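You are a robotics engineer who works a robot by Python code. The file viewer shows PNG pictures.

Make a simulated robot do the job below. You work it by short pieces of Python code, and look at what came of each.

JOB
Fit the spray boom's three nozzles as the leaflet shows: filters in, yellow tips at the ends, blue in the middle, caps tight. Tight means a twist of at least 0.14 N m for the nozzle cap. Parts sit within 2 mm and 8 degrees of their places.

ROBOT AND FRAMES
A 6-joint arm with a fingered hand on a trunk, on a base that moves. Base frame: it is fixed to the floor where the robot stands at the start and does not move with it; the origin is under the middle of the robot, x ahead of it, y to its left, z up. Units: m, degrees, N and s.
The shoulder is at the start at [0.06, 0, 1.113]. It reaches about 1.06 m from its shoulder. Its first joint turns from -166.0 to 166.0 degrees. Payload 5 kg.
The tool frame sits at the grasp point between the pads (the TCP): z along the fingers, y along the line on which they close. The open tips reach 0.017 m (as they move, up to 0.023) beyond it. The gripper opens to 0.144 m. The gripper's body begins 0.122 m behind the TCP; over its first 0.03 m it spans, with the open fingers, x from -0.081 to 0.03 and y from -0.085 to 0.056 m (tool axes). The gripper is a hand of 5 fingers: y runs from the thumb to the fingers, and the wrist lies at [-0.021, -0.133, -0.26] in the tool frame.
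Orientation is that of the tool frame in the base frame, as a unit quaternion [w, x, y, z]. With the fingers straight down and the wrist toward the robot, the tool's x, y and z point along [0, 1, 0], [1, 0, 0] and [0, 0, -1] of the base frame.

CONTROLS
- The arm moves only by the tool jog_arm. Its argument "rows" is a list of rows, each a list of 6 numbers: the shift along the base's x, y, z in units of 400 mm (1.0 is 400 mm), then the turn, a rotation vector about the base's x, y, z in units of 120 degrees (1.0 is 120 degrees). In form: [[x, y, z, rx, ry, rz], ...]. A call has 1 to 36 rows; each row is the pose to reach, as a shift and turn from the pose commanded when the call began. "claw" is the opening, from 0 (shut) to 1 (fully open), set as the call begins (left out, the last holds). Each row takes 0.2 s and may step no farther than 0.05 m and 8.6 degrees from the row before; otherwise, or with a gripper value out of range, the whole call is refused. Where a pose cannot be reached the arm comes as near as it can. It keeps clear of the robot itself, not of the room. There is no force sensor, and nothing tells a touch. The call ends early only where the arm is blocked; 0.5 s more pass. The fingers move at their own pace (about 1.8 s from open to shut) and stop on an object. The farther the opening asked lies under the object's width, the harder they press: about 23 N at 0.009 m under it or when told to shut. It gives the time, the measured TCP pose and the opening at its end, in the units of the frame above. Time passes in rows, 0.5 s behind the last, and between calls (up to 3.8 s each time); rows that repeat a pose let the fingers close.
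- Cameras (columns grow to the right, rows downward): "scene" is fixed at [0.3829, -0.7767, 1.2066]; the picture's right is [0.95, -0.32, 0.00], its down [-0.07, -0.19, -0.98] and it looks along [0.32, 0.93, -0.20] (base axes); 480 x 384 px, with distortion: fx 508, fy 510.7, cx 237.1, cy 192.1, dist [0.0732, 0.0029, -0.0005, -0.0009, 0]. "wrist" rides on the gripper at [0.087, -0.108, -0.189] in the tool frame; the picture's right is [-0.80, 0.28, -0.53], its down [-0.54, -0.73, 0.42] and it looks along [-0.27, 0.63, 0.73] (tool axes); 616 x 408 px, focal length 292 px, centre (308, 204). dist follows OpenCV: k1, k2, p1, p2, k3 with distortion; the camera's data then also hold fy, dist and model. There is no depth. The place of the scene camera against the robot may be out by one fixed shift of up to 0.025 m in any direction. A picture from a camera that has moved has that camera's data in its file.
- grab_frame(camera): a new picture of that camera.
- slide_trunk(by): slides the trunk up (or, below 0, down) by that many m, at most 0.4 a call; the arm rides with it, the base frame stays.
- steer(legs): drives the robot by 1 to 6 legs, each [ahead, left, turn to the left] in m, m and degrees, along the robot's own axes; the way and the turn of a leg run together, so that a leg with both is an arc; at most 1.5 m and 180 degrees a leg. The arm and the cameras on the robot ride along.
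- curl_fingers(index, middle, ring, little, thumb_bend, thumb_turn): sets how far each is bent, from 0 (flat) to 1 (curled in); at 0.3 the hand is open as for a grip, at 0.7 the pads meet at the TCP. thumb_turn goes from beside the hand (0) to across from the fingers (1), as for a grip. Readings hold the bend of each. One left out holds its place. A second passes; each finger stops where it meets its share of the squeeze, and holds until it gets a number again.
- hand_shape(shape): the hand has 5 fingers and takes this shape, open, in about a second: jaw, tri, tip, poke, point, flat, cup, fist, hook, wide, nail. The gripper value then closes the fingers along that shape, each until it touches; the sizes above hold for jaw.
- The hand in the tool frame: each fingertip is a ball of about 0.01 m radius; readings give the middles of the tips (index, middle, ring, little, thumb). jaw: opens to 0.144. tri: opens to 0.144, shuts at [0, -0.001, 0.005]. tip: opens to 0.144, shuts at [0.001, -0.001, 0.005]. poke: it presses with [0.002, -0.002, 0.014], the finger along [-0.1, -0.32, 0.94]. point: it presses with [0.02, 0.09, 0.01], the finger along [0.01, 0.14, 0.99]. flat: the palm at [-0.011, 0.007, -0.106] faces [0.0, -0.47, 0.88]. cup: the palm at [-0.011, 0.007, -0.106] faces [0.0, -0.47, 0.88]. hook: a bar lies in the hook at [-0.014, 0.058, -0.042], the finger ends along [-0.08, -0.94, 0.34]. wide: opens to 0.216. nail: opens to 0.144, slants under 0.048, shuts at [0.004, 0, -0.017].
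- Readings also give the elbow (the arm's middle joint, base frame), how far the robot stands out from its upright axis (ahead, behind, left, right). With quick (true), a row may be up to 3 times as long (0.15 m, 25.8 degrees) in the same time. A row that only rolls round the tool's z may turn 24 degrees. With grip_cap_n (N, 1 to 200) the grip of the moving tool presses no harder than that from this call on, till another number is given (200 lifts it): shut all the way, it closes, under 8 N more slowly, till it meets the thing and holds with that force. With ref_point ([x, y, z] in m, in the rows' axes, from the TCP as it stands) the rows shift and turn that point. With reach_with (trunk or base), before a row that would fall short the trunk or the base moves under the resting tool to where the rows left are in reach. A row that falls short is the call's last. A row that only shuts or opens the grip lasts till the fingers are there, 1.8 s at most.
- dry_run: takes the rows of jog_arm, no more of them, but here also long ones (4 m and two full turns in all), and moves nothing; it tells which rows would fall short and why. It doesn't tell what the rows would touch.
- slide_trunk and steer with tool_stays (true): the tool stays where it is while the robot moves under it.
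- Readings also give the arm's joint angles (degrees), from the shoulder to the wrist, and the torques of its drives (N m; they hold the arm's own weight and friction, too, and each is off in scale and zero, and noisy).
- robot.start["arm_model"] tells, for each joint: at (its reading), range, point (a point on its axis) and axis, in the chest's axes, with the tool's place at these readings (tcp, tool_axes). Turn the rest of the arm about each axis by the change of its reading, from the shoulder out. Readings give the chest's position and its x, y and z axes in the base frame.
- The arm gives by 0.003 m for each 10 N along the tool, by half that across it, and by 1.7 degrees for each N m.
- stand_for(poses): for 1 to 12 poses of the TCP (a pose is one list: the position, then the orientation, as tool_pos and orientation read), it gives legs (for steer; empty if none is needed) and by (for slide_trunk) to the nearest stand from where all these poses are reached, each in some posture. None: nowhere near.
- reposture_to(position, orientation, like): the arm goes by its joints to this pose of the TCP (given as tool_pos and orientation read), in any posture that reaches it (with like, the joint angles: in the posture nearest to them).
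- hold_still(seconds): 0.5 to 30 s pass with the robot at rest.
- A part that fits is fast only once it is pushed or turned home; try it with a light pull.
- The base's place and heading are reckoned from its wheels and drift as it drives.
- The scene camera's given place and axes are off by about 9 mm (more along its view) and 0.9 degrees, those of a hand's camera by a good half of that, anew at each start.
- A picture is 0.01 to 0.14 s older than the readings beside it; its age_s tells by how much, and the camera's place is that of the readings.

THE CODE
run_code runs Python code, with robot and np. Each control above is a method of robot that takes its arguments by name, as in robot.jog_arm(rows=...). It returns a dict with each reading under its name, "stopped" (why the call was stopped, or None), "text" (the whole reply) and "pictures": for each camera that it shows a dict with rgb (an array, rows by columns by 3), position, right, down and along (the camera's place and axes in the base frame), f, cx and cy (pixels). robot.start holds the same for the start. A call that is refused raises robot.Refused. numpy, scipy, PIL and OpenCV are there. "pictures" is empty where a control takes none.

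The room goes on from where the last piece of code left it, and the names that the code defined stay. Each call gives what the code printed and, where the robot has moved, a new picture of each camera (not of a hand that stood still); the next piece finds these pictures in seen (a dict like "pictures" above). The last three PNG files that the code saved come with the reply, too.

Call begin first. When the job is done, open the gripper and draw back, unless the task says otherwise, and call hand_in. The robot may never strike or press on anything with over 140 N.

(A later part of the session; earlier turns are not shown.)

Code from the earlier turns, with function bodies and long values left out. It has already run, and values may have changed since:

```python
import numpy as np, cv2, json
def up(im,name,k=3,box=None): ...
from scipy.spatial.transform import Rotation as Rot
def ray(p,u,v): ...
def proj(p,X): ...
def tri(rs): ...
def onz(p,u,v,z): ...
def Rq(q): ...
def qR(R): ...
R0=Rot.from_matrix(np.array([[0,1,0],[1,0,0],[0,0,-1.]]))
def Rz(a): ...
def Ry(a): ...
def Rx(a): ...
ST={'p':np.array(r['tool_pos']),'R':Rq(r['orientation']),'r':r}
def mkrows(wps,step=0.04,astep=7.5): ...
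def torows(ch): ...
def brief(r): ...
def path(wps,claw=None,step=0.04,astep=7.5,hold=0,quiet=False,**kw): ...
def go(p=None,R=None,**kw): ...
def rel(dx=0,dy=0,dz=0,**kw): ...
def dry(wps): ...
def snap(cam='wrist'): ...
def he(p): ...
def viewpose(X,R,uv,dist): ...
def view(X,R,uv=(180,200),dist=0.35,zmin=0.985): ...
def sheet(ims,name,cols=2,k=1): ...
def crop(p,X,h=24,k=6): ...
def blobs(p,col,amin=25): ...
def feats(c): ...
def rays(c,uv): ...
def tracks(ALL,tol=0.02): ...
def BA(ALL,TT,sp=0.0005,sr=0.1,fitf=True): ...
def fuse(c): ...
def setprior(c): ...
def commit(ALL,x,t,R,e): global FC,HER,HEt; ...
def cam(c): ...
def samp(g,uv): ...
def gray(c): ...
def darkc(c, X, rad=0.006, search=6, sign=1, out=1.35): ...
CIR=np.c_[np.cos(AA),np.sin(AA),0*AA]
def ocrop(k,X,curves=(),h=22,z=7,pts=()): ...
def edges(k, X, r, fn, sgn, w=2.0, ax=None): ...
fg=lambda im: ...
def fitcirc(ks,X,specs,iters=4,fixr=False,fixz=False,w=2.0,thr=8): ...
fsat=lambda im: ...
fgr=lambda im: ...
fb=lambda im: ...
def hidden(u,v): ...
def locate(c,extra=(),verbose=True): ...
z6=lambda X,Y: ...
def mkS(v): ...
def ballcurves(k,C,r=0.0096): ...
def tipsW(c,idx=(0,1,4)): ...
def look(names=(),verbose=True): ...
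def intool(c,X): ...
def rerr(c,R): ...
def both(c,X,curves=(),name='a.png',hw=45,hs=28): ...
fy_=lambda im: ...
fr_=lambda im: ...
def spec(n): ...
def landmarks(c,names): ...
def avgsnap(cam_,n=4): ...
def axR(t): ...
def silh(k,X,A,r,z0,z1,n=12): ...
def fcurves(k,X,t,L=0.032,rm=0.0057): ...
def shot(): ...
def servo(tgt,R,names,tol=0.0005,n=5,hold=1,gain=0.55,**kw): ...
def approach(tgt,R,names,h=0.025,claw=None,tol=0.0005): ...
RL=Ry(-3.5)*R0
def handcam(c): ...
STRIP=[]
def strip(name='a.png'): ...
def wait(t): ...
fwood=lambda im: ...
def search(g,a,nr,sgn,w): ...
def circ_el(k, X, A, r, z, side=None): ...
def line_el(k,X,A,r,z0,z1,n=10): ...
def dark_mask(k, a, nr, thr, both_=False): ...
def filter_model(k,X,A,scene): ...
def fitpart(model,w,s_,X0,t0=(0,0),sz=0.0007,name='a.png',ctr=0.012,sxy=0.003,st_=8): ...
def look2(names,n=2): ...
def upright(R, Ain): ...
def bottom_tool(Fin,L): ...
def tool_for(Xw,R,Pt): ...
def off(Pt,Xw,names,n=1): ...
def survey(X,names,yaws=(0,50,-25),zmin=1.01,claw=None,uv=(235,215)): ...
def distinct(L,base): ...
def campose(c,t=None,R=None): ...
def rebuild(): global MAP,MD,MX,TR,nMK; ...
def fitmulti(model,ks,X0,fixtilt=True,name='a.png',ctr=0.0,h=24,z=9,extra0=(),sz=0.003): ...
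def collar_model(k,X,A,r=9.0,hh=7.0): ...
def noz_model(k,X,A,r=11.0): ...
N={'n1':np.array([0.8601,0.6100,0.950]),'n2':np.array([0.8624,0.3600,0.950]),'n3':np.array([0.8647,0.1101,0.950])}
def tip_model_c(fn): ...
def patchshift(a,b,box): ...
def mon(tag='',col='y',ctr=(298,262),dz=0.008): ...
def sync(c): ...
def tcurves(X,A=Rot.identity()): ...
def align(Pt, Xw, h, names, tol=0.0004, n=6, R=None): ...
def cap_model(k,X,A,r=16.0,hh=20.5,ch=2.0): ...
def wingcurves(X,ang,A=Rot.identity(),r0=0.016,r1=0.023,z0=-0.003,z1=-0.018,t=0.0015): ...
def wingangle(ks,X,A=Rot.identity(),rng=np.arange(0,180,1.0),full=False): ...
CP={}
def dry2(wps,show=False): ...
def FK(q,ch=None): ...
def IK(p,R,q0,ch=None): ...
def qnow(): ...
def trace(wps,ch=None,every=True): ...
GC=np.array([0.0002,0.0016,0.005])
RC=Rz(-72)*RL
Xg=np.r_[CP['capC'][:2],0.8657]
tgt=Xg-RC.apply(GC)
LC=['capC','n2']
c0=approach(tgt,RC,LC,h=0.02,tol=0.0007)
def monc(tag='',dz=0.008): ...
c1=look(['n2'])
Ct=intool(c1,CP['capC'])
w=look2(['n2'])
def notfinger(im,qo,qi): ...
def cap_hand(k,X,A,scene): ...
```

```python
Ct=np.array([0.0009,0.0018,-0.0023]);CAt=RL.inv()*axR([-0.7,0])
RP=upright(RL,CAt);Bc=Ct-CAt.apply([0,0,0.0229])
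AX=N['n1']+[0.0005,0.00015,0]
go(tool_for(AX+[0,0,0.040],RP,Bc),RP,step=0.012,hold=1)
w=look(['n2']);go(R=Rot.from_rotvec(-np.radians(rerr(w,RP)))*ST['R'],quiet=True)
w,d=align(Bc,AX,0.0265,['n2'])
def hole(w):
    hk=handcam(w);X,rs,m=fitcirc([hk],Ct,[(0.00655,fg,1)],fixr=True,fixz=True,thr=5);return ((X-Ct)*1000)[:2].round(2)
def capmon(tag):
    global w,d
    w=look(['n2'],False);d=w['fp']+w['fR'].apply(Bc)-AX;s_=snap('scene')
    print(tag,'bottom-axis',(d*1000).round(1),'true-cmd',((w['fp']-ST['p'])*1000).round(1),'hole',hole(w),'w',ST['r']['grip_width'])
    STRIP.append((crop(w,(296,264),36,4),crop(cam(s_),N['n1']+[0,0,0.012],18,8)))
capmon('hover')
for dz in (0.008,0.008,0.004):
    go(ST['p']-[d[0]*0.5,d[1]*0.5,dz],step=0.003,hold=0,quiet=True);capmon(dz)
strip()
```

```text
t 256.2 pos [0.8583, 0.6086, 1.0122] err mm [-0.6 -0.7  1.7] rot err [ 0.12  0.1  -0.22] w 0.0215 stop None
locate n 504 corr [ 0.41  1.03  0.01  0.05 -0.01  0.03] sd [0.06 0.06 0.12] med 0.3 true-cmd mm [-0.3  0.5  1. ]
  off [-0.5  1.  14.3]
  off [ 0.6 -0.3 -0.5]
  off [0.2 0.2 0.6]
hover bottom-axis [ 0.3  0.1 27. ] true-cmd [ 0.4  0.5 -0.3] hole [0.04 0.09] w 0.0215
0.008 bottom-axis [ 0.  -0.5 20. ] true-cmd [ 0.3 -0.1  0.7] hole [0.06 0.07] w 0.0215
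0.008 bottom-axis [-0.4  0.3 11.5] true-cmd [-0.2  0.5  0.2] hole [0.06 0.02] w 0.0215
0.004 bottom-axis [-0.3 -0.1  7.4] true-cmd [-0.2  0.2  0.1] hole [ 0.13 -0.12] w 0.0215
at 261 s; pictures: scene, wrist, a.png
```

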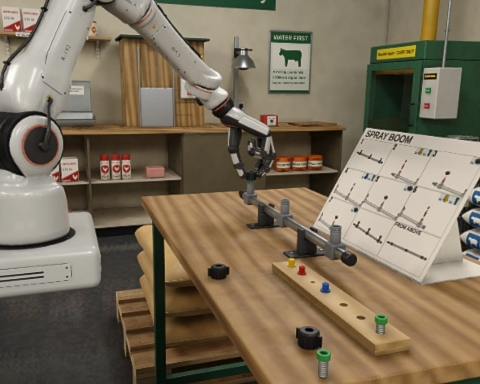

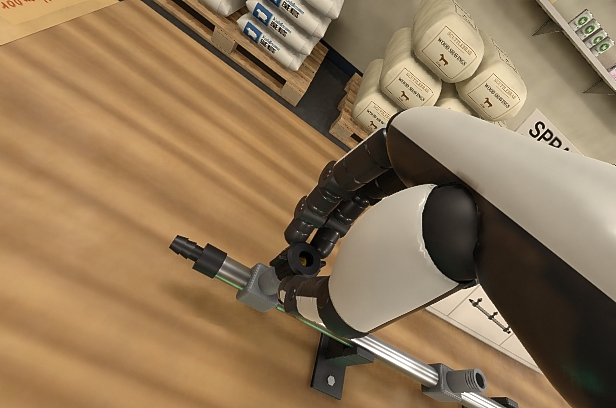

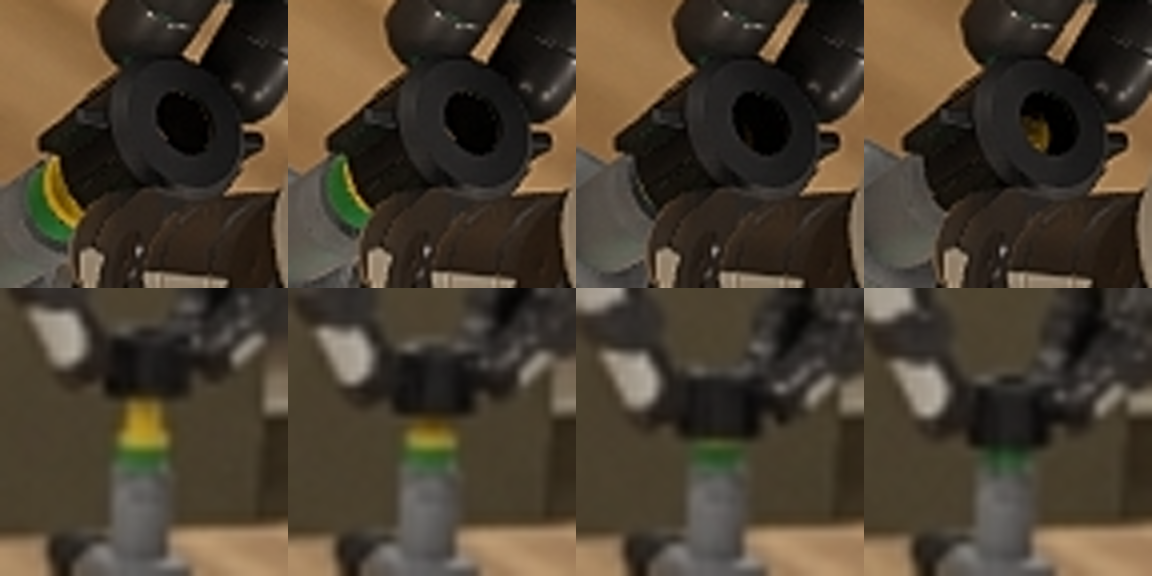

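```python
def hole(w):
    # shift of the cap in the hand picture (px), from its top face
    return patchshift(capref,w,(284,243,300,276))
capref=w
for i in range(6):
    go(ST['p']-[d[0]*0.5,d[1]*0.5,0.002],step=0.003,hold=0,quiet=True);capmon(i);print('   ',ST['r']['joint torques'])
    h_=hole(w)
    if (w['fp']-ST['p'])[2]>0.0015 or (h_ is not None and np.abs(h_).max()>0.7): break
strip()
```

```text
0 bottom-axis [0.8 0.2 4.9] true-cmd [ 0.8  0.4 -0.4] hole [-0.23 -0.02] w 0.0215
    [-1.12, -27.67, 0.97, -12.17, -0.93, -0.7, 0.09]
1 bottom-axis [-0.1 -0.1  3.5] true-cmd [0.3 0.3 0.2] hole [-0.31  0.03] w 0.0215
    [0.21, -28.32, 0.86, -11.82, -0.9, -0.79, 0.13]
2 bottom-axis [ 0.2 -0.6  1. ] true-cmd [ 0.5 -0.3 -0.4] hole [-0.25  0.02] w 0.0215
    [-0.89, -27.03, 0.55, -12.09, -0.88, -0.67, 0.08]
3 bottom-axis [-0.4  0.2 -0.7] true-cmd [-0.   0.2 -0. ] hole [0.05 0.13] w 0.0218
    [-0.27, -27.67, 0.67, -11.8, -0.93, -0.84, 0.16]
4 bottom-axis [-0.8  0.6 -2.5] true-cmd [-0.6  0.7  0.2] hole [0.02 0.41] w 0.0215
    [-0.7, -27.64, 1.01, -11.91, -0.83, -0.9, 0.02]
5 bottom-axis [-0.6  0.6 -2.9] true-cmd [-0.8  1.   1.8] hole [0.18 0.45] w 0.0215
    [1.12, -25.45, 0.81, -10.83, -0.83, -0.58, 0.05]
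at 265 s; pictures: scene, wrist, a.png
```

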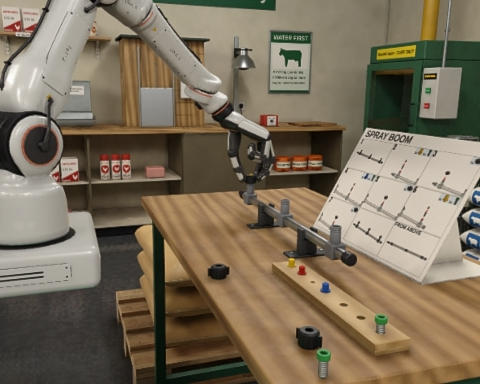

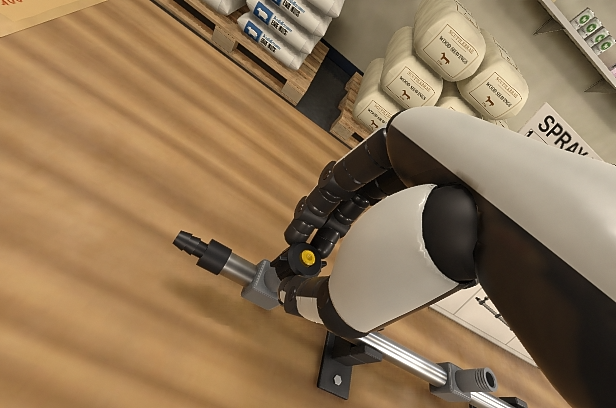

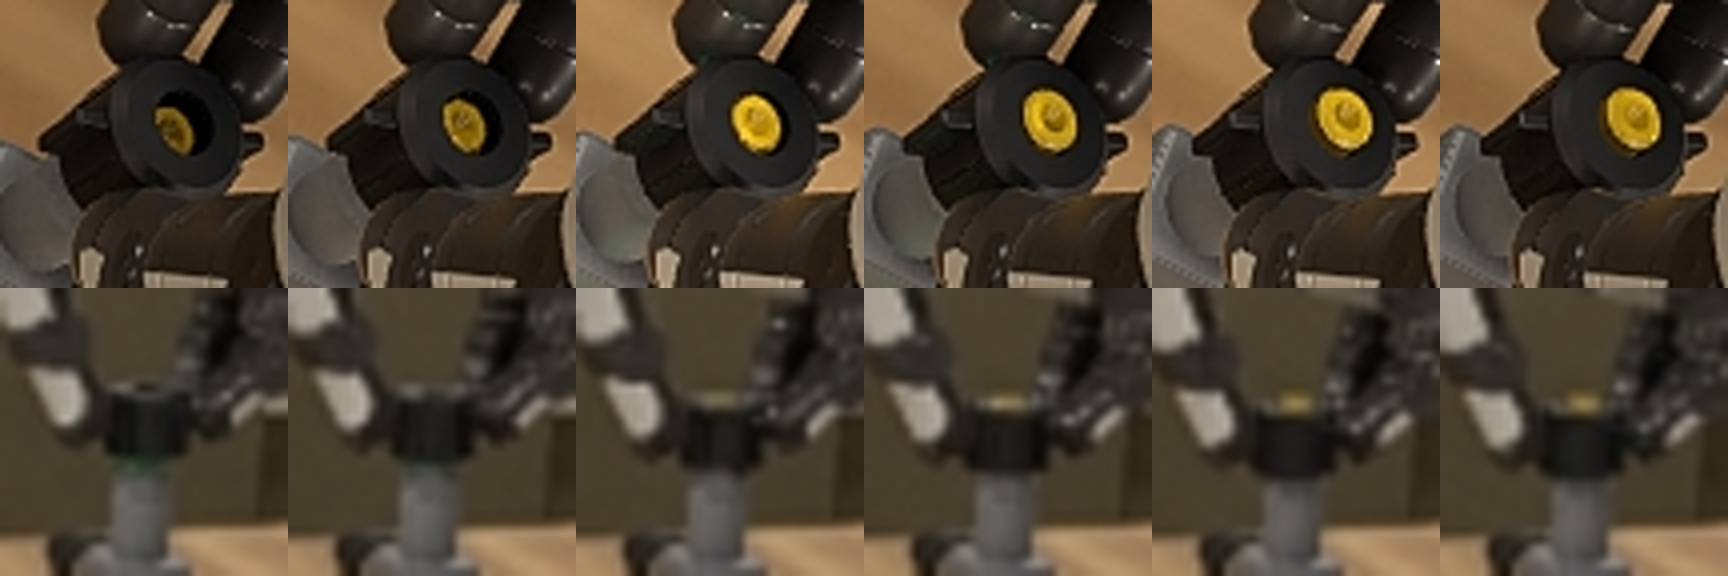

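```python
Cm=Ct+CAt.apply([0,0,-0.008])   # point of the cap's axis at the fingertips
def wingrel(w,X):
    k=cam(w);a,sc=wingangle([k],X,full=True);yaw=np.degrees((w['fR']*R0.inv()).as_euler('zyx')[0]);return a,yaw,(a-yaw)%180
def turn(axis,y0,y1,z0,z1,Rb,Cm,astep=5,**kw):
    n=int(np.ceil(abs(y1-y0)/astep));wps=[]
    for i in range(1,n+1):
        R=Rz(y0+(y1-y0)*i/n)*Rb;wps.append((tool_for(np.r_[axis[:2],z0+(z1-z0)*i/n],R,Cm),R))
    return path(wps,astep=8,quiet=True,**kw)
Rb=ST['R'];zc=(ST['p']+ST['R'].apply(Cm))[2];print(zc,np.degrees((Rb*RL.inv()).as_rotvec()))
def tmon(tag,nn='n1',names=('n2',)):
    global w
    w=look(names,False);r=ST['r'];X=w['fp']+w['fR'].apply(Ct);s_=snap('scene')
    print(tag,'cap top-nozzle',((X-N[nn])*1000).round(1),'true-cmd',((w['fp']-ST['p'])*1000).round(1),rerr(w,ST['R']).round(2),'w',r['grip_width'],np.round(np.array(r['fingertips'])[[0,1,4]]*1000,1).tolist(),'tq',r['joint torques'])
    STRIP.append((crop(w,(298,262),36,4),crop(cam(s_),N[nn]+[0,0,0.012],18,8)))
go(claw=0.0,grip_cap_n=8,hold=2,quiet=True);tmon('8N')
for y0,y1 in ((0,-20),(-20,-45),(-45,-70)):
    turn(N['n1'],y0,y1,zc,zc-0.0001,Rb,Cm);zc-=0.0001;tmon(y1)
strip()
```

```text
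0.9602272132962405 [ 0.59440959 -0.10715844  0.19624254]
8N cap top-nozzle [-0.   0.5 19.5] true-cmd [-0.7  0.8  1.3] [0.24 0.17 0.05] w 0.0218 [[12.6, 20.1, 6.0], [-13.3, 21.5, 5.1], [0.1, -22.7, 4.6]] tq [0.2, -25.68, 1.15, -10.66, -0.84, -0.61, 0.07]
-20 cap top-nozzle [-0.4  1.1 19.2] true-cmd [-0.3  1.1  1. ] [ 0.52  0.06 -0.07] w 0.022 [[12.6, 20.1, 6.0], [-13.3, 21.5, 5.1], [-0.8, -23.1, 4.2]] tq [-0.28, -26.87, 0.38, -10.93, -1.19, -0.35, 0.05]
-45 cap top-nozzle [-0.1  0.6 19.1] true-cmd [-0.1  0.6  1.1] [ 0.08 -0.31 -0.05] w 0.0211 [[11.6, 20.4, 6.0], [-13.3, 21.5, 5.1], [-0.8, -23.1, 4.2]] tq [-0.28, -28.49, 1.04, -10.23, -1.27, -0.11, -0.03]
-70 cap top-nozzle [-0.6  0.5 18.8] true-cmd [-0.6  0.5  0.9] [ 0.36 -0.46  0.1 ] w 0.0208 [[11.6, 20.4, 6.0], [-13.3, 21.5, 5.1], [-0.4, -22.0, 4.1]] tq [-0.93, -31.46, 0.84, -10.08, -0.98, -0.16, 0.01]
at 269 s; pictures: scene, wrist, a.png
```

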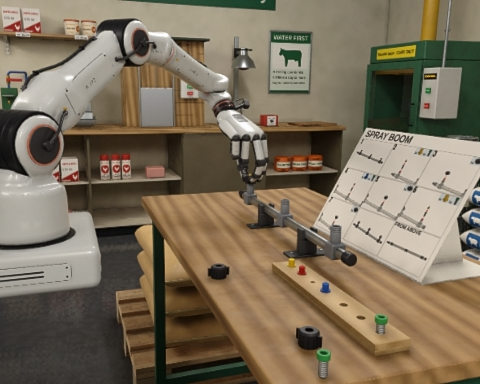

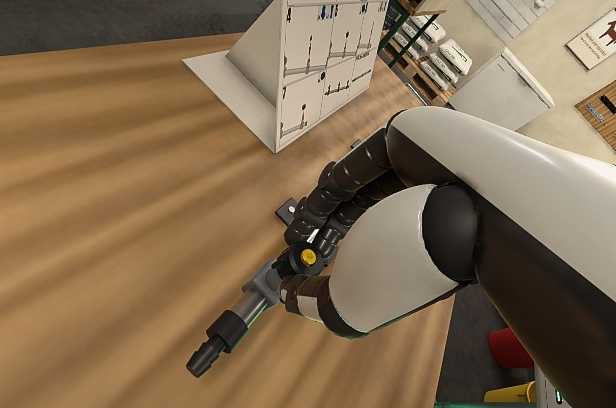

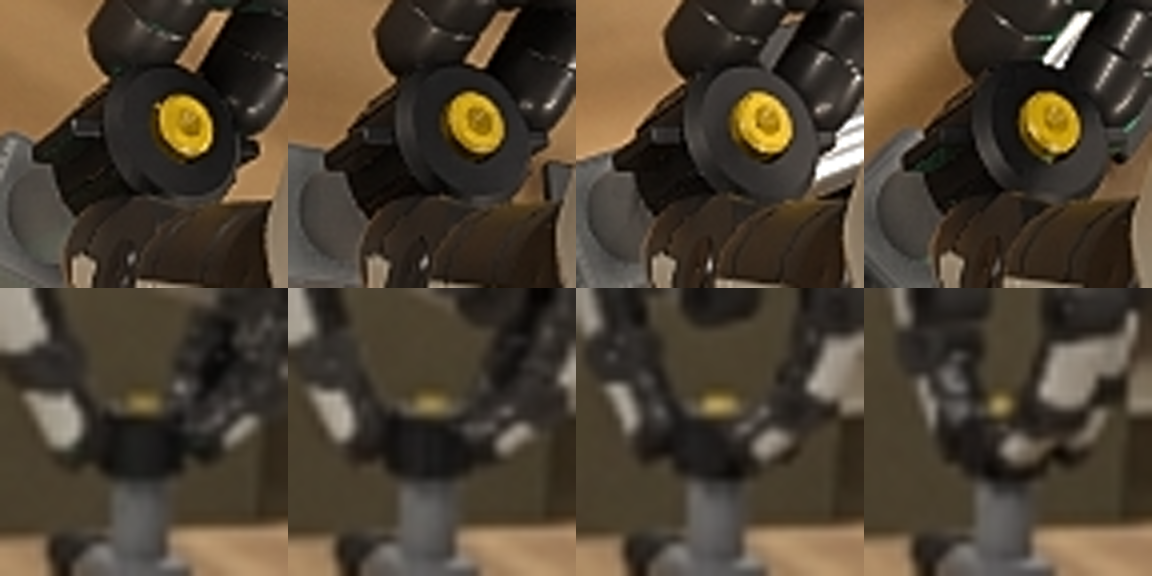

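```python
turn(N['n1'],-70,-80,zc,zc,Rb,Cm);tmon(-80)
go(claw=0.47,hold=1,quiet=True);tmon('open')
def capfit(ws,nn,z0=0.019,name='b.png'):
    ks=[cam(k) for k in ws]
    def m(k,X,A): return cap_model(k,X,A,15.7,22.9,2.7)[1:]
    X,ex=fitmulti(m,ks,N[nn]+[0,0,z0],name=None,sz=0.002);a=wingangle(ks,X)
    print('cap top over nozzle',((X-N[nn])*1000).round(2),'wings',a)
    if name: sheet([ocrop(k,X-[0,0,.01],wingcurves(X,a,r1=0.022)+[X+CIR*0.0157-[0,0,0.0027],X+CIR*0.0157-[0,0,0.0229]],36,6) for k in ks],name,len(ks))
    return X,a
zo=zc+0.008;ws=[w]
turn(N['n1'],-80,0,zc,zo,Rb,Cm,astep=7.5);ws.append(look(['n2']))
turn(N['n1'],0,60,zo,zo,Rb,Cm,astep=7.5);ws.append(look(['n2']))
r=turn(N['n1'],60,118,zo,zo,Rb,Cm,astep=7.5);brief(r);print(r['joint angles']);ws.append(look(['n2']))
Xc,ac=capfit(ws,'n1');strip()
```

```text
-80 cap top-nozzle [-0.6  0.1 18.4] true-cmd [-0.6  0.1  0.5] [ 0.32 -0.4   0.04] w 0.0208 [[11.6, 20.4, 6.0], [-13.3, 21.5, 5.1], [-0.4, -22.0, 4.1]] tq [-1.35, -32.45, 0.59, -10.14, -0.8, 0.14, 0.0]
open cap top-nozzle [-0.8  0.5 17. ] true-cmd [-0.8  0.5 -1. ] [ 0.35 -0.06  0.11] w 0.0669 [[12.1, 43.7, 4.9], [-12.3, 43.8, 5.7], [0.1, -45.2, 3.7]] tq [-0.24, -35.14, 1.1, -11.01, -1.54, -0.25, 0.1]
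locate n 523 corr [ 0.25 -0.02  0.12 -0.01  0.    0.09] sd [0.06 0.05 0.09] med 0.27 true-cmd mm [0.2 0.2 0.3]
locate n 53 corr [ 1.17  0.    0.06 -0.09 -0.08 -0.08] sd [0.19 0.22 0.38] med 0.29 true-cmd mm [ 1.4  0.1 -0.6]
t 278.5 pos [0.8617, 0.6089, 0.9734] err mm [ 0.1 -0.  -0.1] rot err [-0.43  0.17 -0.26] w 0.067 stop None
[-18.9, 52.3, 0.0, 53.2, 8.4, 101.6, -137.6]
locate n 4 corr [ 0.94  0.53 -1.17  0.04 -0.02 -0.01] sd [0.21 0.17 0.5 ] med 0.52 true-cmd mm [ 1.2 -0.1 -1.3]
multi [0.8601 0.61   0.9691] rest [-0. -0.] sd [0.09 0.09 0.17 0.01 0.01] n [21, 34, 48, 32]
cap top over nozzle [ 0.05  0.04 19.12] wings 40.0
at 279 s; pictures: scene, wrist, b.png, a.png
```

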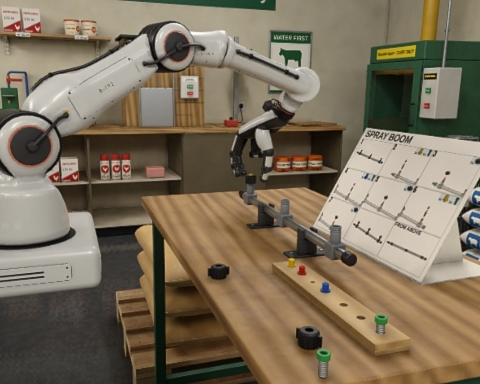

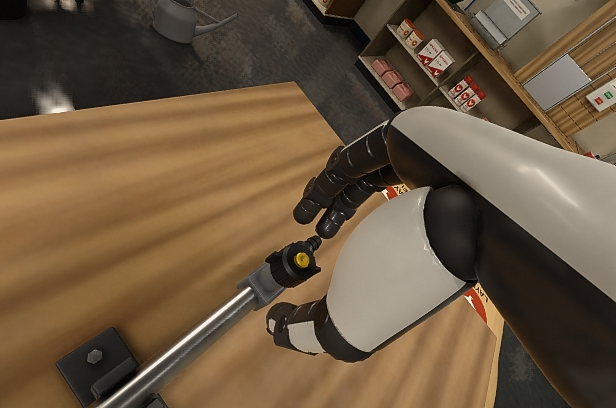

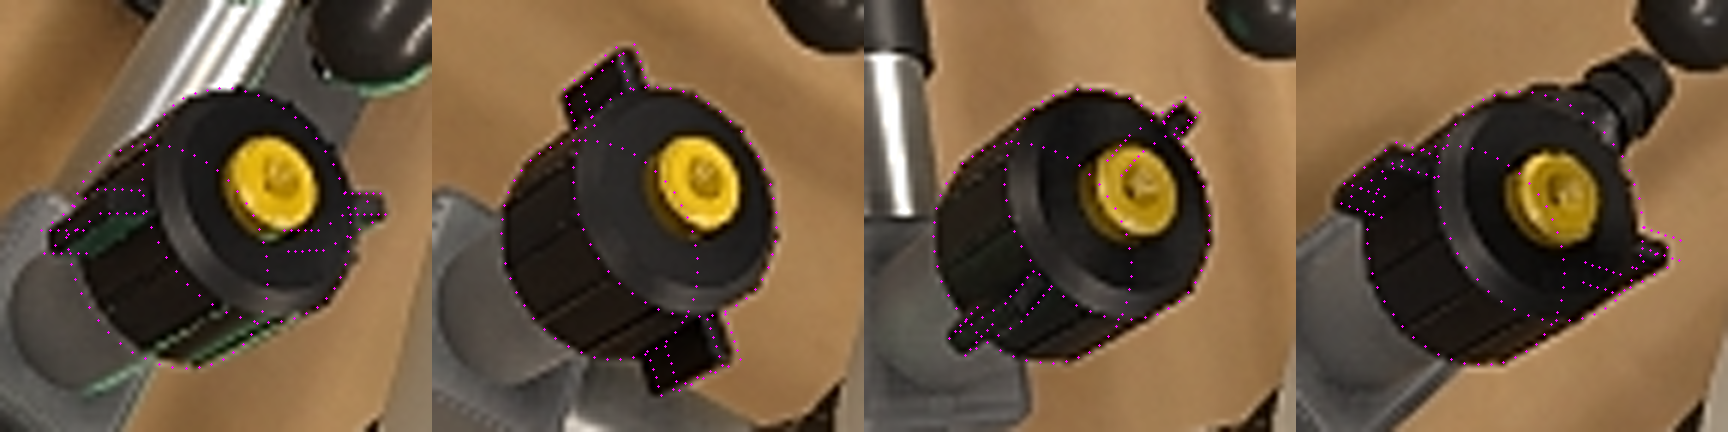

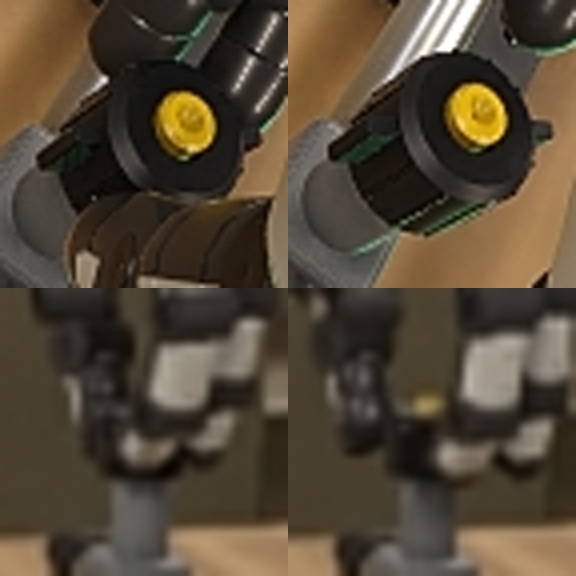

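```python
def relwing(w,X):
    # wing angle against the hand from the dark wing on the camera's side
    k=cam(w);yaw=np.degrees((w['fR']*R0.inv()).as_rotvec()[2]);g=gray(w);best=[]
    return yaw
zc=0.9596
go(tool_for(np.r_[N['n1'][:2],zc],Rz(118)*Rb,Cm),Rz(118)*Rb,hold=1,quiet=True)
go(claw=0.0,grip_cap_n=8,hold=3,quiet=True);tmon('grip')
y=118
for i in range(5):
    turn(N['n1'],y,y-30,zc,zc-0.00025,Rb,Cm);y-=30;zc-=0.00025;tmon(y)
    h_=patchshift(wprev,w,(268,250,290,275)) if i else None;wprev=w;print('    wing shift',h_)
    if h_ is not None and np.abs(h_).max()>2.0: break
strip()
```

```text
grip cap top-nozzle [ 1.4 -0.4 16.5] true-cmd [ 1.4 -0.4 -1.1] [-0.37  0.34  0.14] w 0.0218 [[12.9, 22.1, 5.6], [-11.9, 19.9, 6.0], [0.0, -21.9, 4.7]] tq [1.81, -35.67, 0.77, -11.77, 1.21, 1.19, 0.08]
88 cap top-nozzle [ 0.9 -1.  16.9] true-cmd [ 0.9 -1.  -0.5] [-0.27  0.4  -0.17] w 0.0217 [[12.9, 22.1, 5.6], [-11.7, 19.7, 4.9], [0.0, -21.9, 4.7]] tq [-1.7, -31.26, 1.01, -11.0, 1.53, 1.06, 0.16]
    wing shift None
58 cap top-nozzle [ 1.1 -1.2 17.2] true-cmd [ 1.1 -1.2  0.1] [0.18 0.34 0.19] w 0.0216 [[12.9, 22.1, 5.6], [-11.7, 19.7, 4.9], [-0.1, -22.4, 4.0]] tq [-1.54, -27.84, 0.87, -11.84, 1.02, 0.42, 0.13]
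    wing shift [-0.28 -0.35]
28 cap top-nozzle [ 0.5 -1.1 16.9] true-cmd [ 0.5 -1.   0.1] [ 0.39  0.32 -0.06] w 0.0215 [[12.9, 22.1, 5.6], [-11.7, 19.7, 4.9], [0.0, -23.3, 4.0]] tq [-3.23, -27.03, 0.97, -12.41, 0.43, -1.72, 0.15]
    wing shift [0.35 0.81]
-2 cap top-nozzle [-0.3 -0.9 16.5] true-cmd [-0.3 -0.9 -0.1] [0.28 0.17 0.14] w 0.0215 [[12.9, 22.1, 5.6], [-11.7, 19.7, 4.9], [0.0, -23.3, 4.0]] tq [-2.74, -27.43, 0.84, -12.52, -0.71, -1.11, 0.17]
    wing shift [-0.22 -0.11]
-32 cap top-nozzle [-0.9 -1.  16.2] true-cmd [-0.9 -1.  -0.1] [ 0.41 -0.2   0.27] w 0.0217 [[12.9, 22.1, 5.6], [-11.7, 19.7, 4.9], [1.4, -22.7, 4.1]] tq [-0.7, -29.56, 0.78, -12.4, -1.64, -0.78, 0.19]
    wing shift [ 0.1  -0.05]
at 290 s; pictures: scene, wrist, a.png
```

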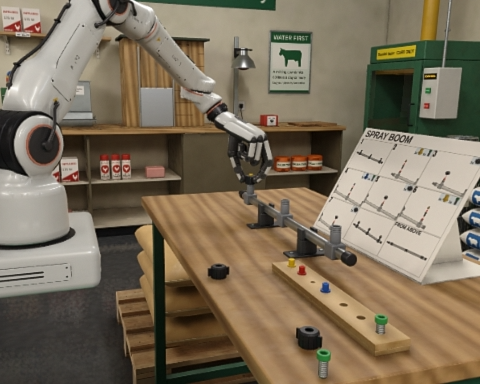

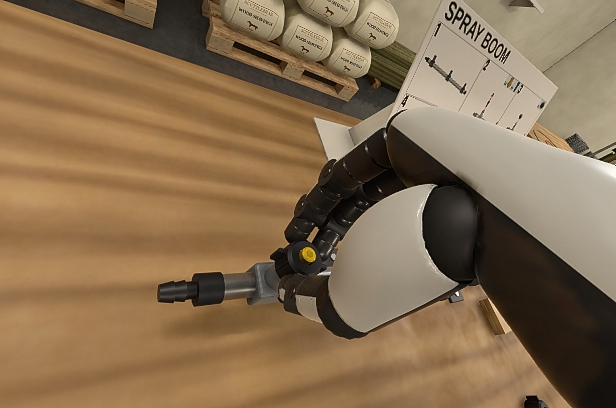

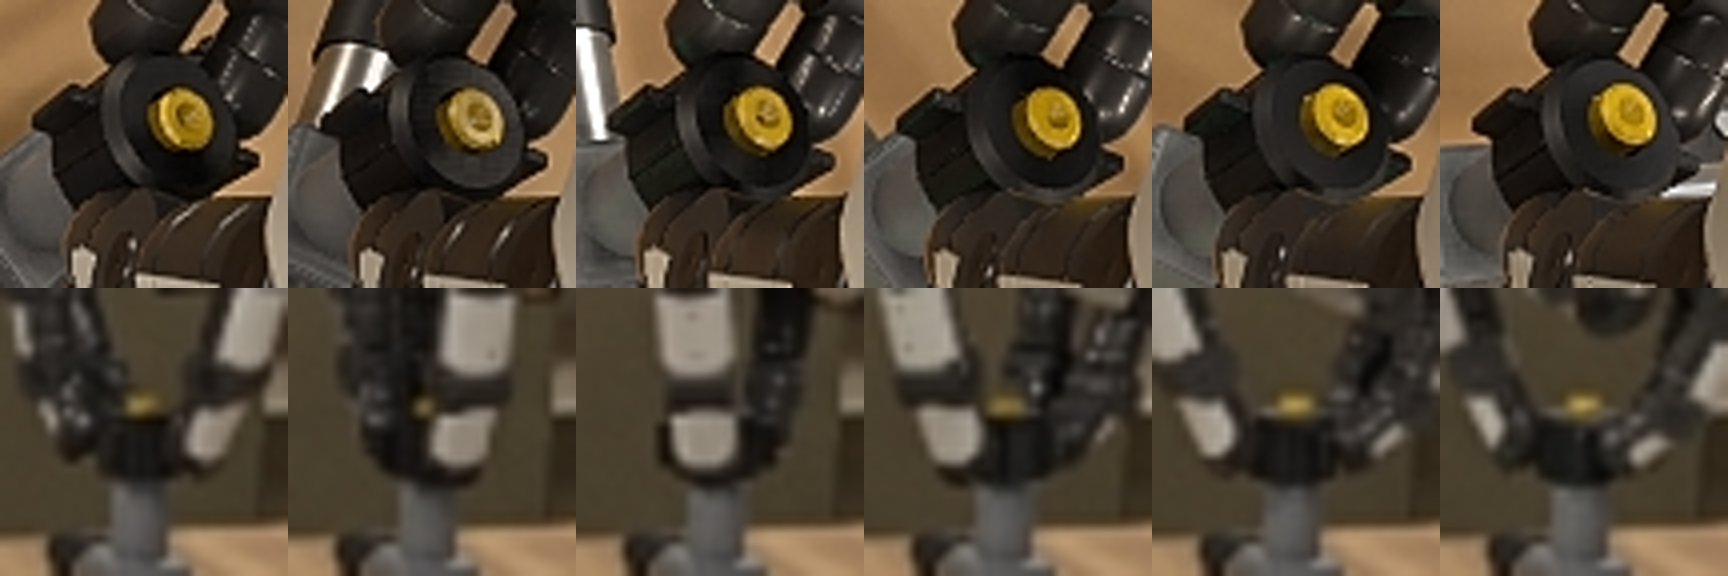

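```python
for i in range(3):
    turn(N['n1'],y,y-16,zc,zc-0.0001,Rb,Cm,astep=4);y-=16;zc-=0.0001;tmon(y)
    h_=patchshift(wprev,w,(268,250,290,275));wprev=w;print('    wing shift',h_)
    if h_ is not None and np.abs(h_).max()>2.0: break
strip()
```

```text
-48 cap top-nozzle [-1.4  0.2 16. ] true-cmd [-1.4  0.2 -0.2] [0.21 0.08 0.15] w 0.0218 [[12.9, 22.1, 5.6], [-11.7, 19.7, 4.9], [1.2, -21.4, 3.9]] tq [-1.78, -31.84, 0.79, -12.23, -1.61, -0.74, 0.2]
    wing shift [ 0.23 -0.61]
-64 cap top-nozzle [-2.1 -1.  15.9] true-cmd [-2.1 -1.  -0.3] [ 0.19 -0.1   0.27] w 0.0222 [[12.9, 22.1, 5.6], [-11.7, 19.7, 4.9], [1.2, -21.4, 3.9]] tq [-0.11, -34.17, 0.63, -11.79, -1.8, -0.57, 0.24]
    wing shift [-0.23 -0.4 ]
-80 cap top-nozzle [-1.1 -0.3 16.2] true-cmd [-1.1 -0.3  0.1] [0.15 0.21 0.19] w 0.0222 [[12.9, 22.1, 5.6], [-11.7, 19.7, 4.9], [-0.4, -21.9, 3.7]] tq [-0.04, -36.92, 1.01, -12.26, -2.0, -1.17, 0.28]
    wing shift [0.58 0.29]
at 293 s; pictures: scene, wrist, a.png
```

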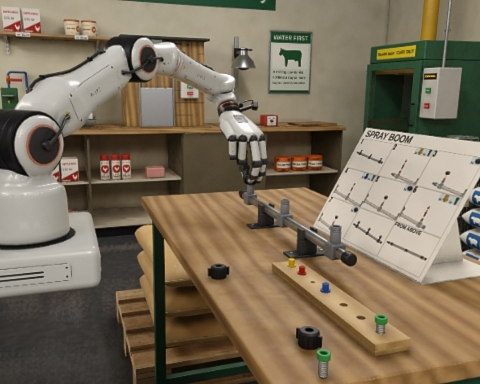

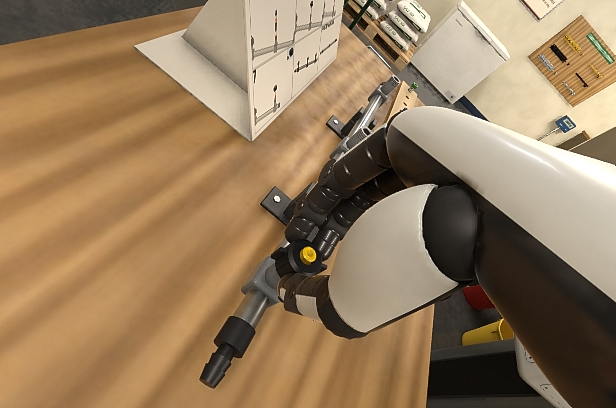

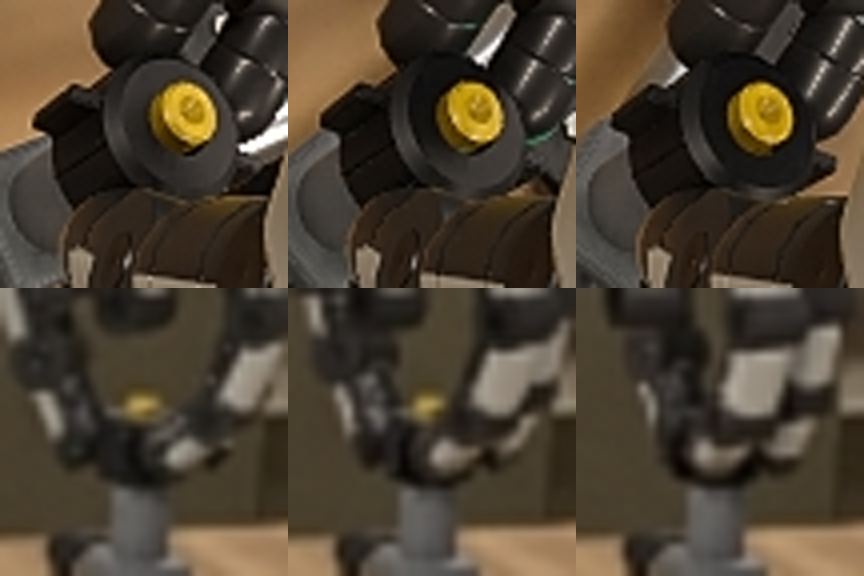

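```python
def regrip(nn,y,zc,ytop,z0,names,look_at=(0,60),grip=8,rel0=85):
    go(claw=0.47,hold=1,quiet=True);ws=[look(names,False)];zo=zc+0.008;yy=y;zz=zc
    for a in look_at:
        turn(N[nn],yy,a,zz,zo,Rb,Cm,astep=7.5);ws.append(look(names,False));yy=a;zz=zo
    X,a=capfit(ws,nn,z0)
    yn=a+180-rel0
    while yn>ytop+12: yn-=180
    yn=min(yn,ytop);print('regrip yaw',yn,'rel',(a-yn)%180)
    zc=X[2]-0.0098
    turn(N[nn],yy,yn,zo,zo,Rb,Cm,astep=7.5)
    go(tool_for(np.r_[N[nn][:2],zc],Rz(yn)*Rb,Cm),Rz(yn)*Rb,hold=1,quiet=True)
    go(claw=0.0,grip_cap_n=grip,hold=3,quiet=True)
    return yn,zc,X,a
def stroke(nn,y,zc,yend,seg,names,lim=1.5):
    global w
    tmon('grip',nn,names);w0=w
    while y>yend+0.1:
        s_=min(seg,y-yend);turn(N[nn],y,y-s_,zc,zc-0.003*s_/360,Rb,Cm,astep=5);y-=s_;zc-=0.003*s_/360;tmon(y,nn,names)
        h_=patchshift(w0,w,(268,246,290,272));print('    wing shift',h_)
        if h_ is None or np.abs(h_).max()>lim: break
    return y,zc
y,zc,Xc,ac=regrip('n1',y,zc,118,0.0175,['n2'])
y,zc=stroke('n1',y,zc,-80,15,['n2'],2.0);strip()
```

```text
multi [0.8605 0.61   0.9672] rest [-0. -0.] sd [0.14 0.08 0.2  0.01 0.01] n [4, 38, 47]
cap top over nozzle [ 0.44 -0.05 17.19] wings 20.0
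regrip yaw 115.0 rel 85.0
grip cap top-nozzle [ 0.1  0.8 13.9] true-cmd [ 0.1  0.8 -1.5] [-0.14  0.09 -0.12] w 0.0208 [[13.3, 19.2, 6.1], [-11.3, 17.3, 6.2], [-0.5, -24.4, 4.2]] tq [1.85, -35.47, 0.8, -11.68, 1.21, 1.06, 0.05]
100.0 cap top-nozzle [ 0.1 -0.1 15. ] true-cmd [ 0.1 -0.  -0.2] [-0.15  0.25 -0.09] w 0.0204 [[13.3, 19.2, 6.1], [-11.7, 19.5, 5.7], [-0.5, -24.4, 4.2]] tq [2.21, -33.57, 0.79, -11.89, 1.18, 0.52, 0.0]
    wing shift [-0.07  0.96]
85.0 cap top-nozzle [ 0.9 -0.2 15.2] true-cmd [ 0.9 -0.2  0. ] [0.06 0.35 0.18] w 0.0196 [[13.3, 19.2, 6.1], [-11.7, 19.5, 5.7], [-0.4, -23.0, 3.8]] tq [0.79, -31.46, 0.5, -11.91, 1.22, 0.65, 0.03]
    wing shift [-0.26  0.44]
70.0 cap top-nozzle [ 1.4 -0.2 15.1] true-cmd [ 1.4 -0.2  0.1] [ 0.16  0.71 -0.05] w 0.0194 [[13.5, 20.2, 5.8], [-11.7, 19.5, 5.7], [0.4, -23.0, 3.3]] tq [0.86, -30.85, 0.71, -11.37, 0.97, 0.27, 0.06]
    wing shift [-0.41  0.27]
55.0 cap top-nozzle [ 1.7 -0.1 14.9] true-cmd [ 1.7 -0.1  0. ] [ 0.01  0.3  -0.05] w 0.0193 [[13.0, 18.9, 5.6], [-11.4, 18.0, 5.6], [1.9, -23.4, 4.4]] tq [0.53, -28.24, 0.46, -11.63, 0.55, -0.28, 0.0]
    wing shift [-0.71  0.1 ]
40.0 cap top-nozzle [ 1.3 -0.  15.1] true-cmd [ 1.3 -0.   0.3] [ 0.31  0.54 -0.1 ] w 0.0173 [[13.0, 18.9, 5.6], [-12.7, 17.9, 5.6], [1.3, -24.3, 4.5]] tq [-0.56, -28.14, 0.87, -11.96, 0.4, -0.92, 0.12]
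    wing shift [-0.51  0.89]
25.0 cap top-nozzle [ 1.3  0.1 14.9] true-cmd [1.3 0.1 0.3] [ 0.19  0.27 -0.16] w 0.0194 [[13.0, 18.9, 5.6], [-12.7, 17.9, 5.6], [-0.3, -24.0, 4.2]] tq [-0.58, -26.71, 1.0, -12.24, -0.1, -1.29, 0.08]
    wing shift [-0.14  1.78]
10.0 cap top-nozzle [ 1.   0.  14.8] true-cmd [1.  0.  0.3] [0.36 0.08 0.11] w 0.0194 [[11.7, 19.5, 5.9], [-12.7, 17.9, 5.6], [-0.3, -24.0, 4.2]] tq [-0.72, -27.61, 0.78, -12.31, -0.31, -0.95, -0.01]
    wing shift [0.09 1.8 ]
-5.0 cap top-nozzle [ 0.8 -0.5 14.4] true-cmd [ 0.8 -0.5  0. ] [ 0.16  0.29 -0.1 ] w 0.0189 [[12.7, 19.0, 6.0], [-12.7, 17.9, 5.6], [-0.3, -24.0, 4.2]] tq [-1.1, -27.46, 0.74, -11.66, -0.85, -0.38, 0.03]
    wing shift [-0.29  1.53]
-20.0 cap top-nozzle [ 0.4 -0.6 14.4] true-cmd [ 0.4 -0.6  0.1] [ 0.4  -0.01 -0.08] w 0.0181 [[12.7, 19.0, 6.0], [-12.7, 17.9, 5.6], [-0.3, -24.0, 4.2]] tq [-1.49, -27.76, 0.87, -11.67, -1.04, -0.23, 0.11]
    wing shift [-0.34  1.84]
-35.0 cap top-nozzle [ 0.3 -0.7 14.1] true-cmd [ 0.3 -0.7 -0. ] [ 0.36  0.04 -0.03] w 0.0186 [[12.7, 19.0, 6.0], [-11.4, 18.0, 6.3], [0.7, -22.7, 4.4]] tq [-3.07, -29.83, 0.86, -11.36, -1.08, -0.5, 0.11]
    wing shift [0.18 2.12]
at 317 s; pictures: scene, wrist, b.png, a.png
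```

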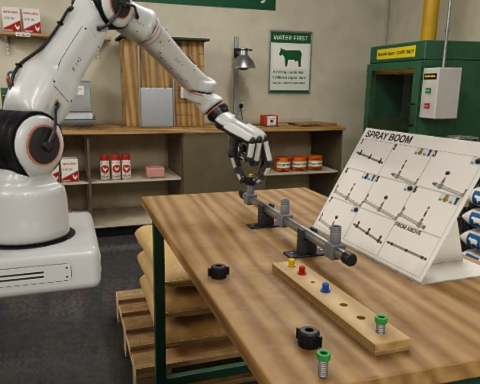

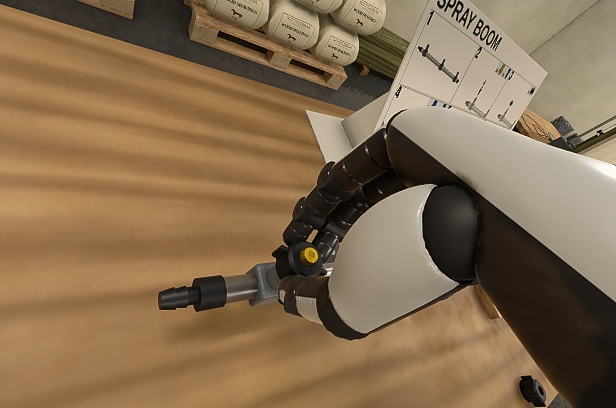

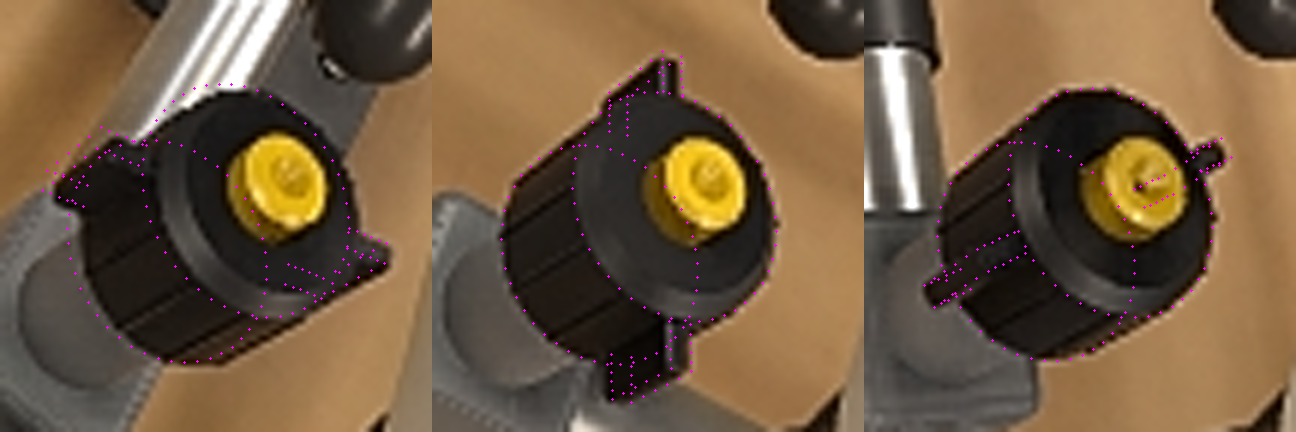

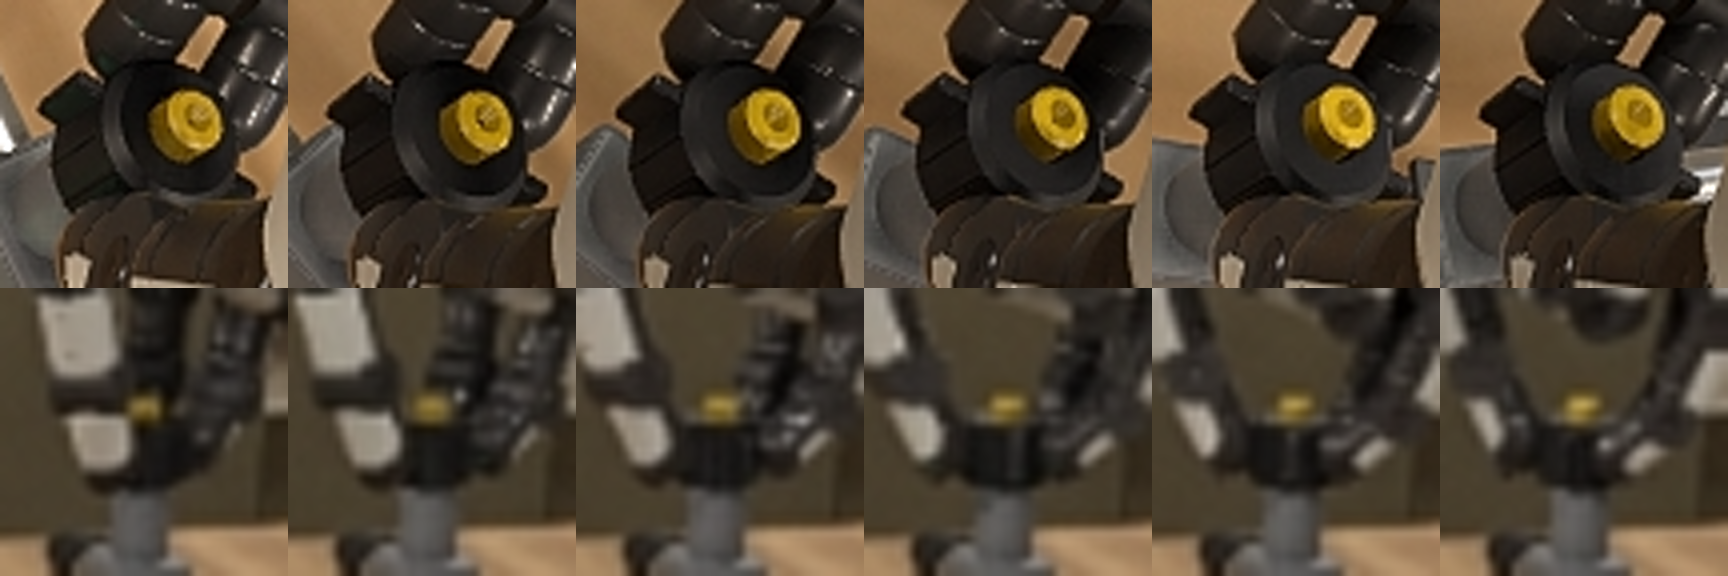

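```python
y,zc=stroke('n1',y,zc,-70,18,['n2'],2.5);strip('c.png')
y,zc,Xc,ac=regrip('n1',y,zc,118,0.0155,['n2'])
y,zc=stroke('n1',y,zc,-70,20,['n2'],3.0);strip()
```

```text
grip cap top-nozzle [ 0.1  0.2 14.3] true-cmd [0.1 0.2 0.2] [ 0.39  0.03 -0.07] w 0.0186 [[12.7, 19.0, 6.0], [-11.4, 18.0, 6.3], [0.7, -22.7, 4.4]] tq [-3.07, -29.83, 0.86, -11.36, -1.08, -0.5, 0.11]
-53.0 cap top-nozzle [-0.3 -1.  13.8] true-cmd [-0.4 -1.1 -0.2] [0.13 0.19 0.21] w 0.0186 [[12.7, 19.0, 6.0], [-11.9, 17.8, 6.4], [0.7, -22.7, 4.4]] tq [-2.15, -31.86, 0.91, -11.77, -1.26, -0.59, 0.14]
    wing shift [ 0.31 -0.15]
-70.0 cap top-nozzle [-1.1 -0.6 13.5] true-cmd [-1.1 -0.6 -0.3] [-0.13 -0.05  0.2 ] w 0.0202 [[12.7, 19.0, 6.0], [-11.9, 17.8, 6.4], [1.0, -22.8, 4.3]] tq [-2.51, -34.62, 0.88, -12.39, -1.37, -0.6, 0.13]
    wing shift [ 0.11 -0.96]
multi [0.8602 0.61   0.966 ] rest [-0.  0.] sd [0.15 0.08 0.2  0.01 0.01] n [9, 37, 46]
cap top over nozzle [ 0.12 -0.02 16.05] wings 20.0
regrip yaw 115.0 rel 85.0
grip cap top-nozzle [ 1.2 -0.3 14.4] true-cmd [ 1.2 -0.3  0.2] [-0.29  0.15 -0.11] w 0.0221 [[12.3, 21.9, 6.5], [-11.5, 18.7, 5.9], [0.3, -21.9, 4.1]] tq [1.36, -35.03, 0.81, -11.31, 1.26, 1.0, -0.02]
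95.0 cap top-nozzle [ 1.  -1.  14.7] true-cmd [ 1.  -1.   0.6] [-0.23  0.7   0.11] w 0.0221 [[12.3, 21.9, 6.5], [-11.5, 18.7, 5.9], [0.3, -21.9, 4.1]] tq [1.2, -31.99, 0.78, -11.07, 1.11, 0.6, 0.03]
    wing shift [-0.06  0.66]
75.0 cap top-nozzle [ 1.4 -0.5 14.9] true-cmd [ 1.4 -0.5  0.9] [ 0.19  0.6  -0.11] w 0.0222 [[12.4, 21.4, 6.2], [-12.9, 17.7, 5.4], [0.2, -22.5, 3.3]] tq [-0.96, -30.51, 0.86, -11.88, 1.43, 0.2, -0.03]
    wing shift [-0.48  1.57]
55.0 cap top-nozzle [ 1.4 -0.5 14.3] true-cmd [ 1.4 -0.5  0.5] [ 0.08  0.37 -0.07] w 0.0218 [[11.7, 20.4, 5.7], [-12.9, 17.7, 5.4], [0.2, -22.5, 3.3]] tq [-1.61, -27.57, 0.59, -12.59, 0.97, -0.16, 0.12]
    wing shift [-0.25  1.62]
35.0 cap top-nozzle [ 0.9 -0.4 14.2] true-cmd [ 0.9 -0.4  0.7] [0.37 0.41 0.11] w 0.0212 [[11.7, 20.4, 5.7], [-12.9, 17.7, 5.4], [0.2, -22.5, 3.3]] tq [-2.54, -26.14, 0.84, -12.11, 0.46, -1.3, 0.12]
    wing shift [0.23 2.38]
15.0 cap top-nozzle [ 0.  -0.4 14. ] true-cmd [ 0.  -0.4  0.6] [0.26 0.26 0.07] w 0.0215 [[11.7, 20.4, 5.7], [-13.3, 19.0, 4.9], [-0.4, -22.8, 3.5]] tq [-2.35, -25.77, 1.08, -11.77, -0.02, -1.42, 0.18]
    wing shift [0.75 2.41]
-5.0 cap top-nozzle [-0.3 -0.2 13.9] true-cmd [-0.3 -0.2  0.6] [ 0.27  0.33 -0.03] w 0.0215 [[11.7, 20.4, 5.7], [-13.3, 19.0, 4.9], [-1.6, -22.1, 3.5]] tq [-2.73, -27.51, 0.54, -12.4, -0.75, -0.94, 0.18]
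    wing shift [0.74 2.41]
-25.0 cap top-nozzle [-0.7 -0.4 13.3] true-cmd [-0.7 -0.4  0.2] [ 0.3   0.04 -0.03] w 0.0215 [[11.7, 20.4, 5.7], [-13.3, 19.0, 4.9], [-0.2, -21.7, 3.8]] tq [-2.04, -27.59, 0.72, -12.14, -1.17, -0.95, 0.24]
    wing shift [0.76 1.82]
-45.0 cap top-nozzle [-0.9 -0.5 13.3] true-cmd [-0.9 -0.6  0.4] [ 0.48 -0.08  0.41] w 0.0215 [[11.7, 20.4, 5.7], [-13.3, 19.0, 4.9], [-0.2, -21.7, 3.8]] tq [-2.09, -30.07, 1.15, -12.37, -1.61, -1.03, 0.22]
    wing shift [1.03 1.89]
-65.0 cap top-nozzle [-1.5 -1.2 12.5] true-cmd [-1.5 -1.2 -0.2] [ 0.1  -0.39  0.14] w 0.0214 [[11.7, 20.4, 5.7], [-13.3, 19.0, 4.9], [-0.2, -21.7, 3.8]] tq [0.18, -34.16, 0.74, -11.71, -1.83, -0.71, 0.17]
    wing shift [0.87 1.65]
-70.0 cap top-nozzle [-1.4 -0.1 13.4] true-cmd [-1.4 -0.1  0.7] [ 0.01 -0.28  0.38] w 0.0214 [[11.7, 20.4, 5.7], [-13.3, 19.0, 4.9], [-0.2, -21.7, 3.8]] tq [-0.73, -34.41, 1.12, -11.64, -1.58, -0.82, 0.2]
    wing shift [1.08 1.54]
at 343 s; pictures: scene, wrist, c.png, b.png, a.png
```

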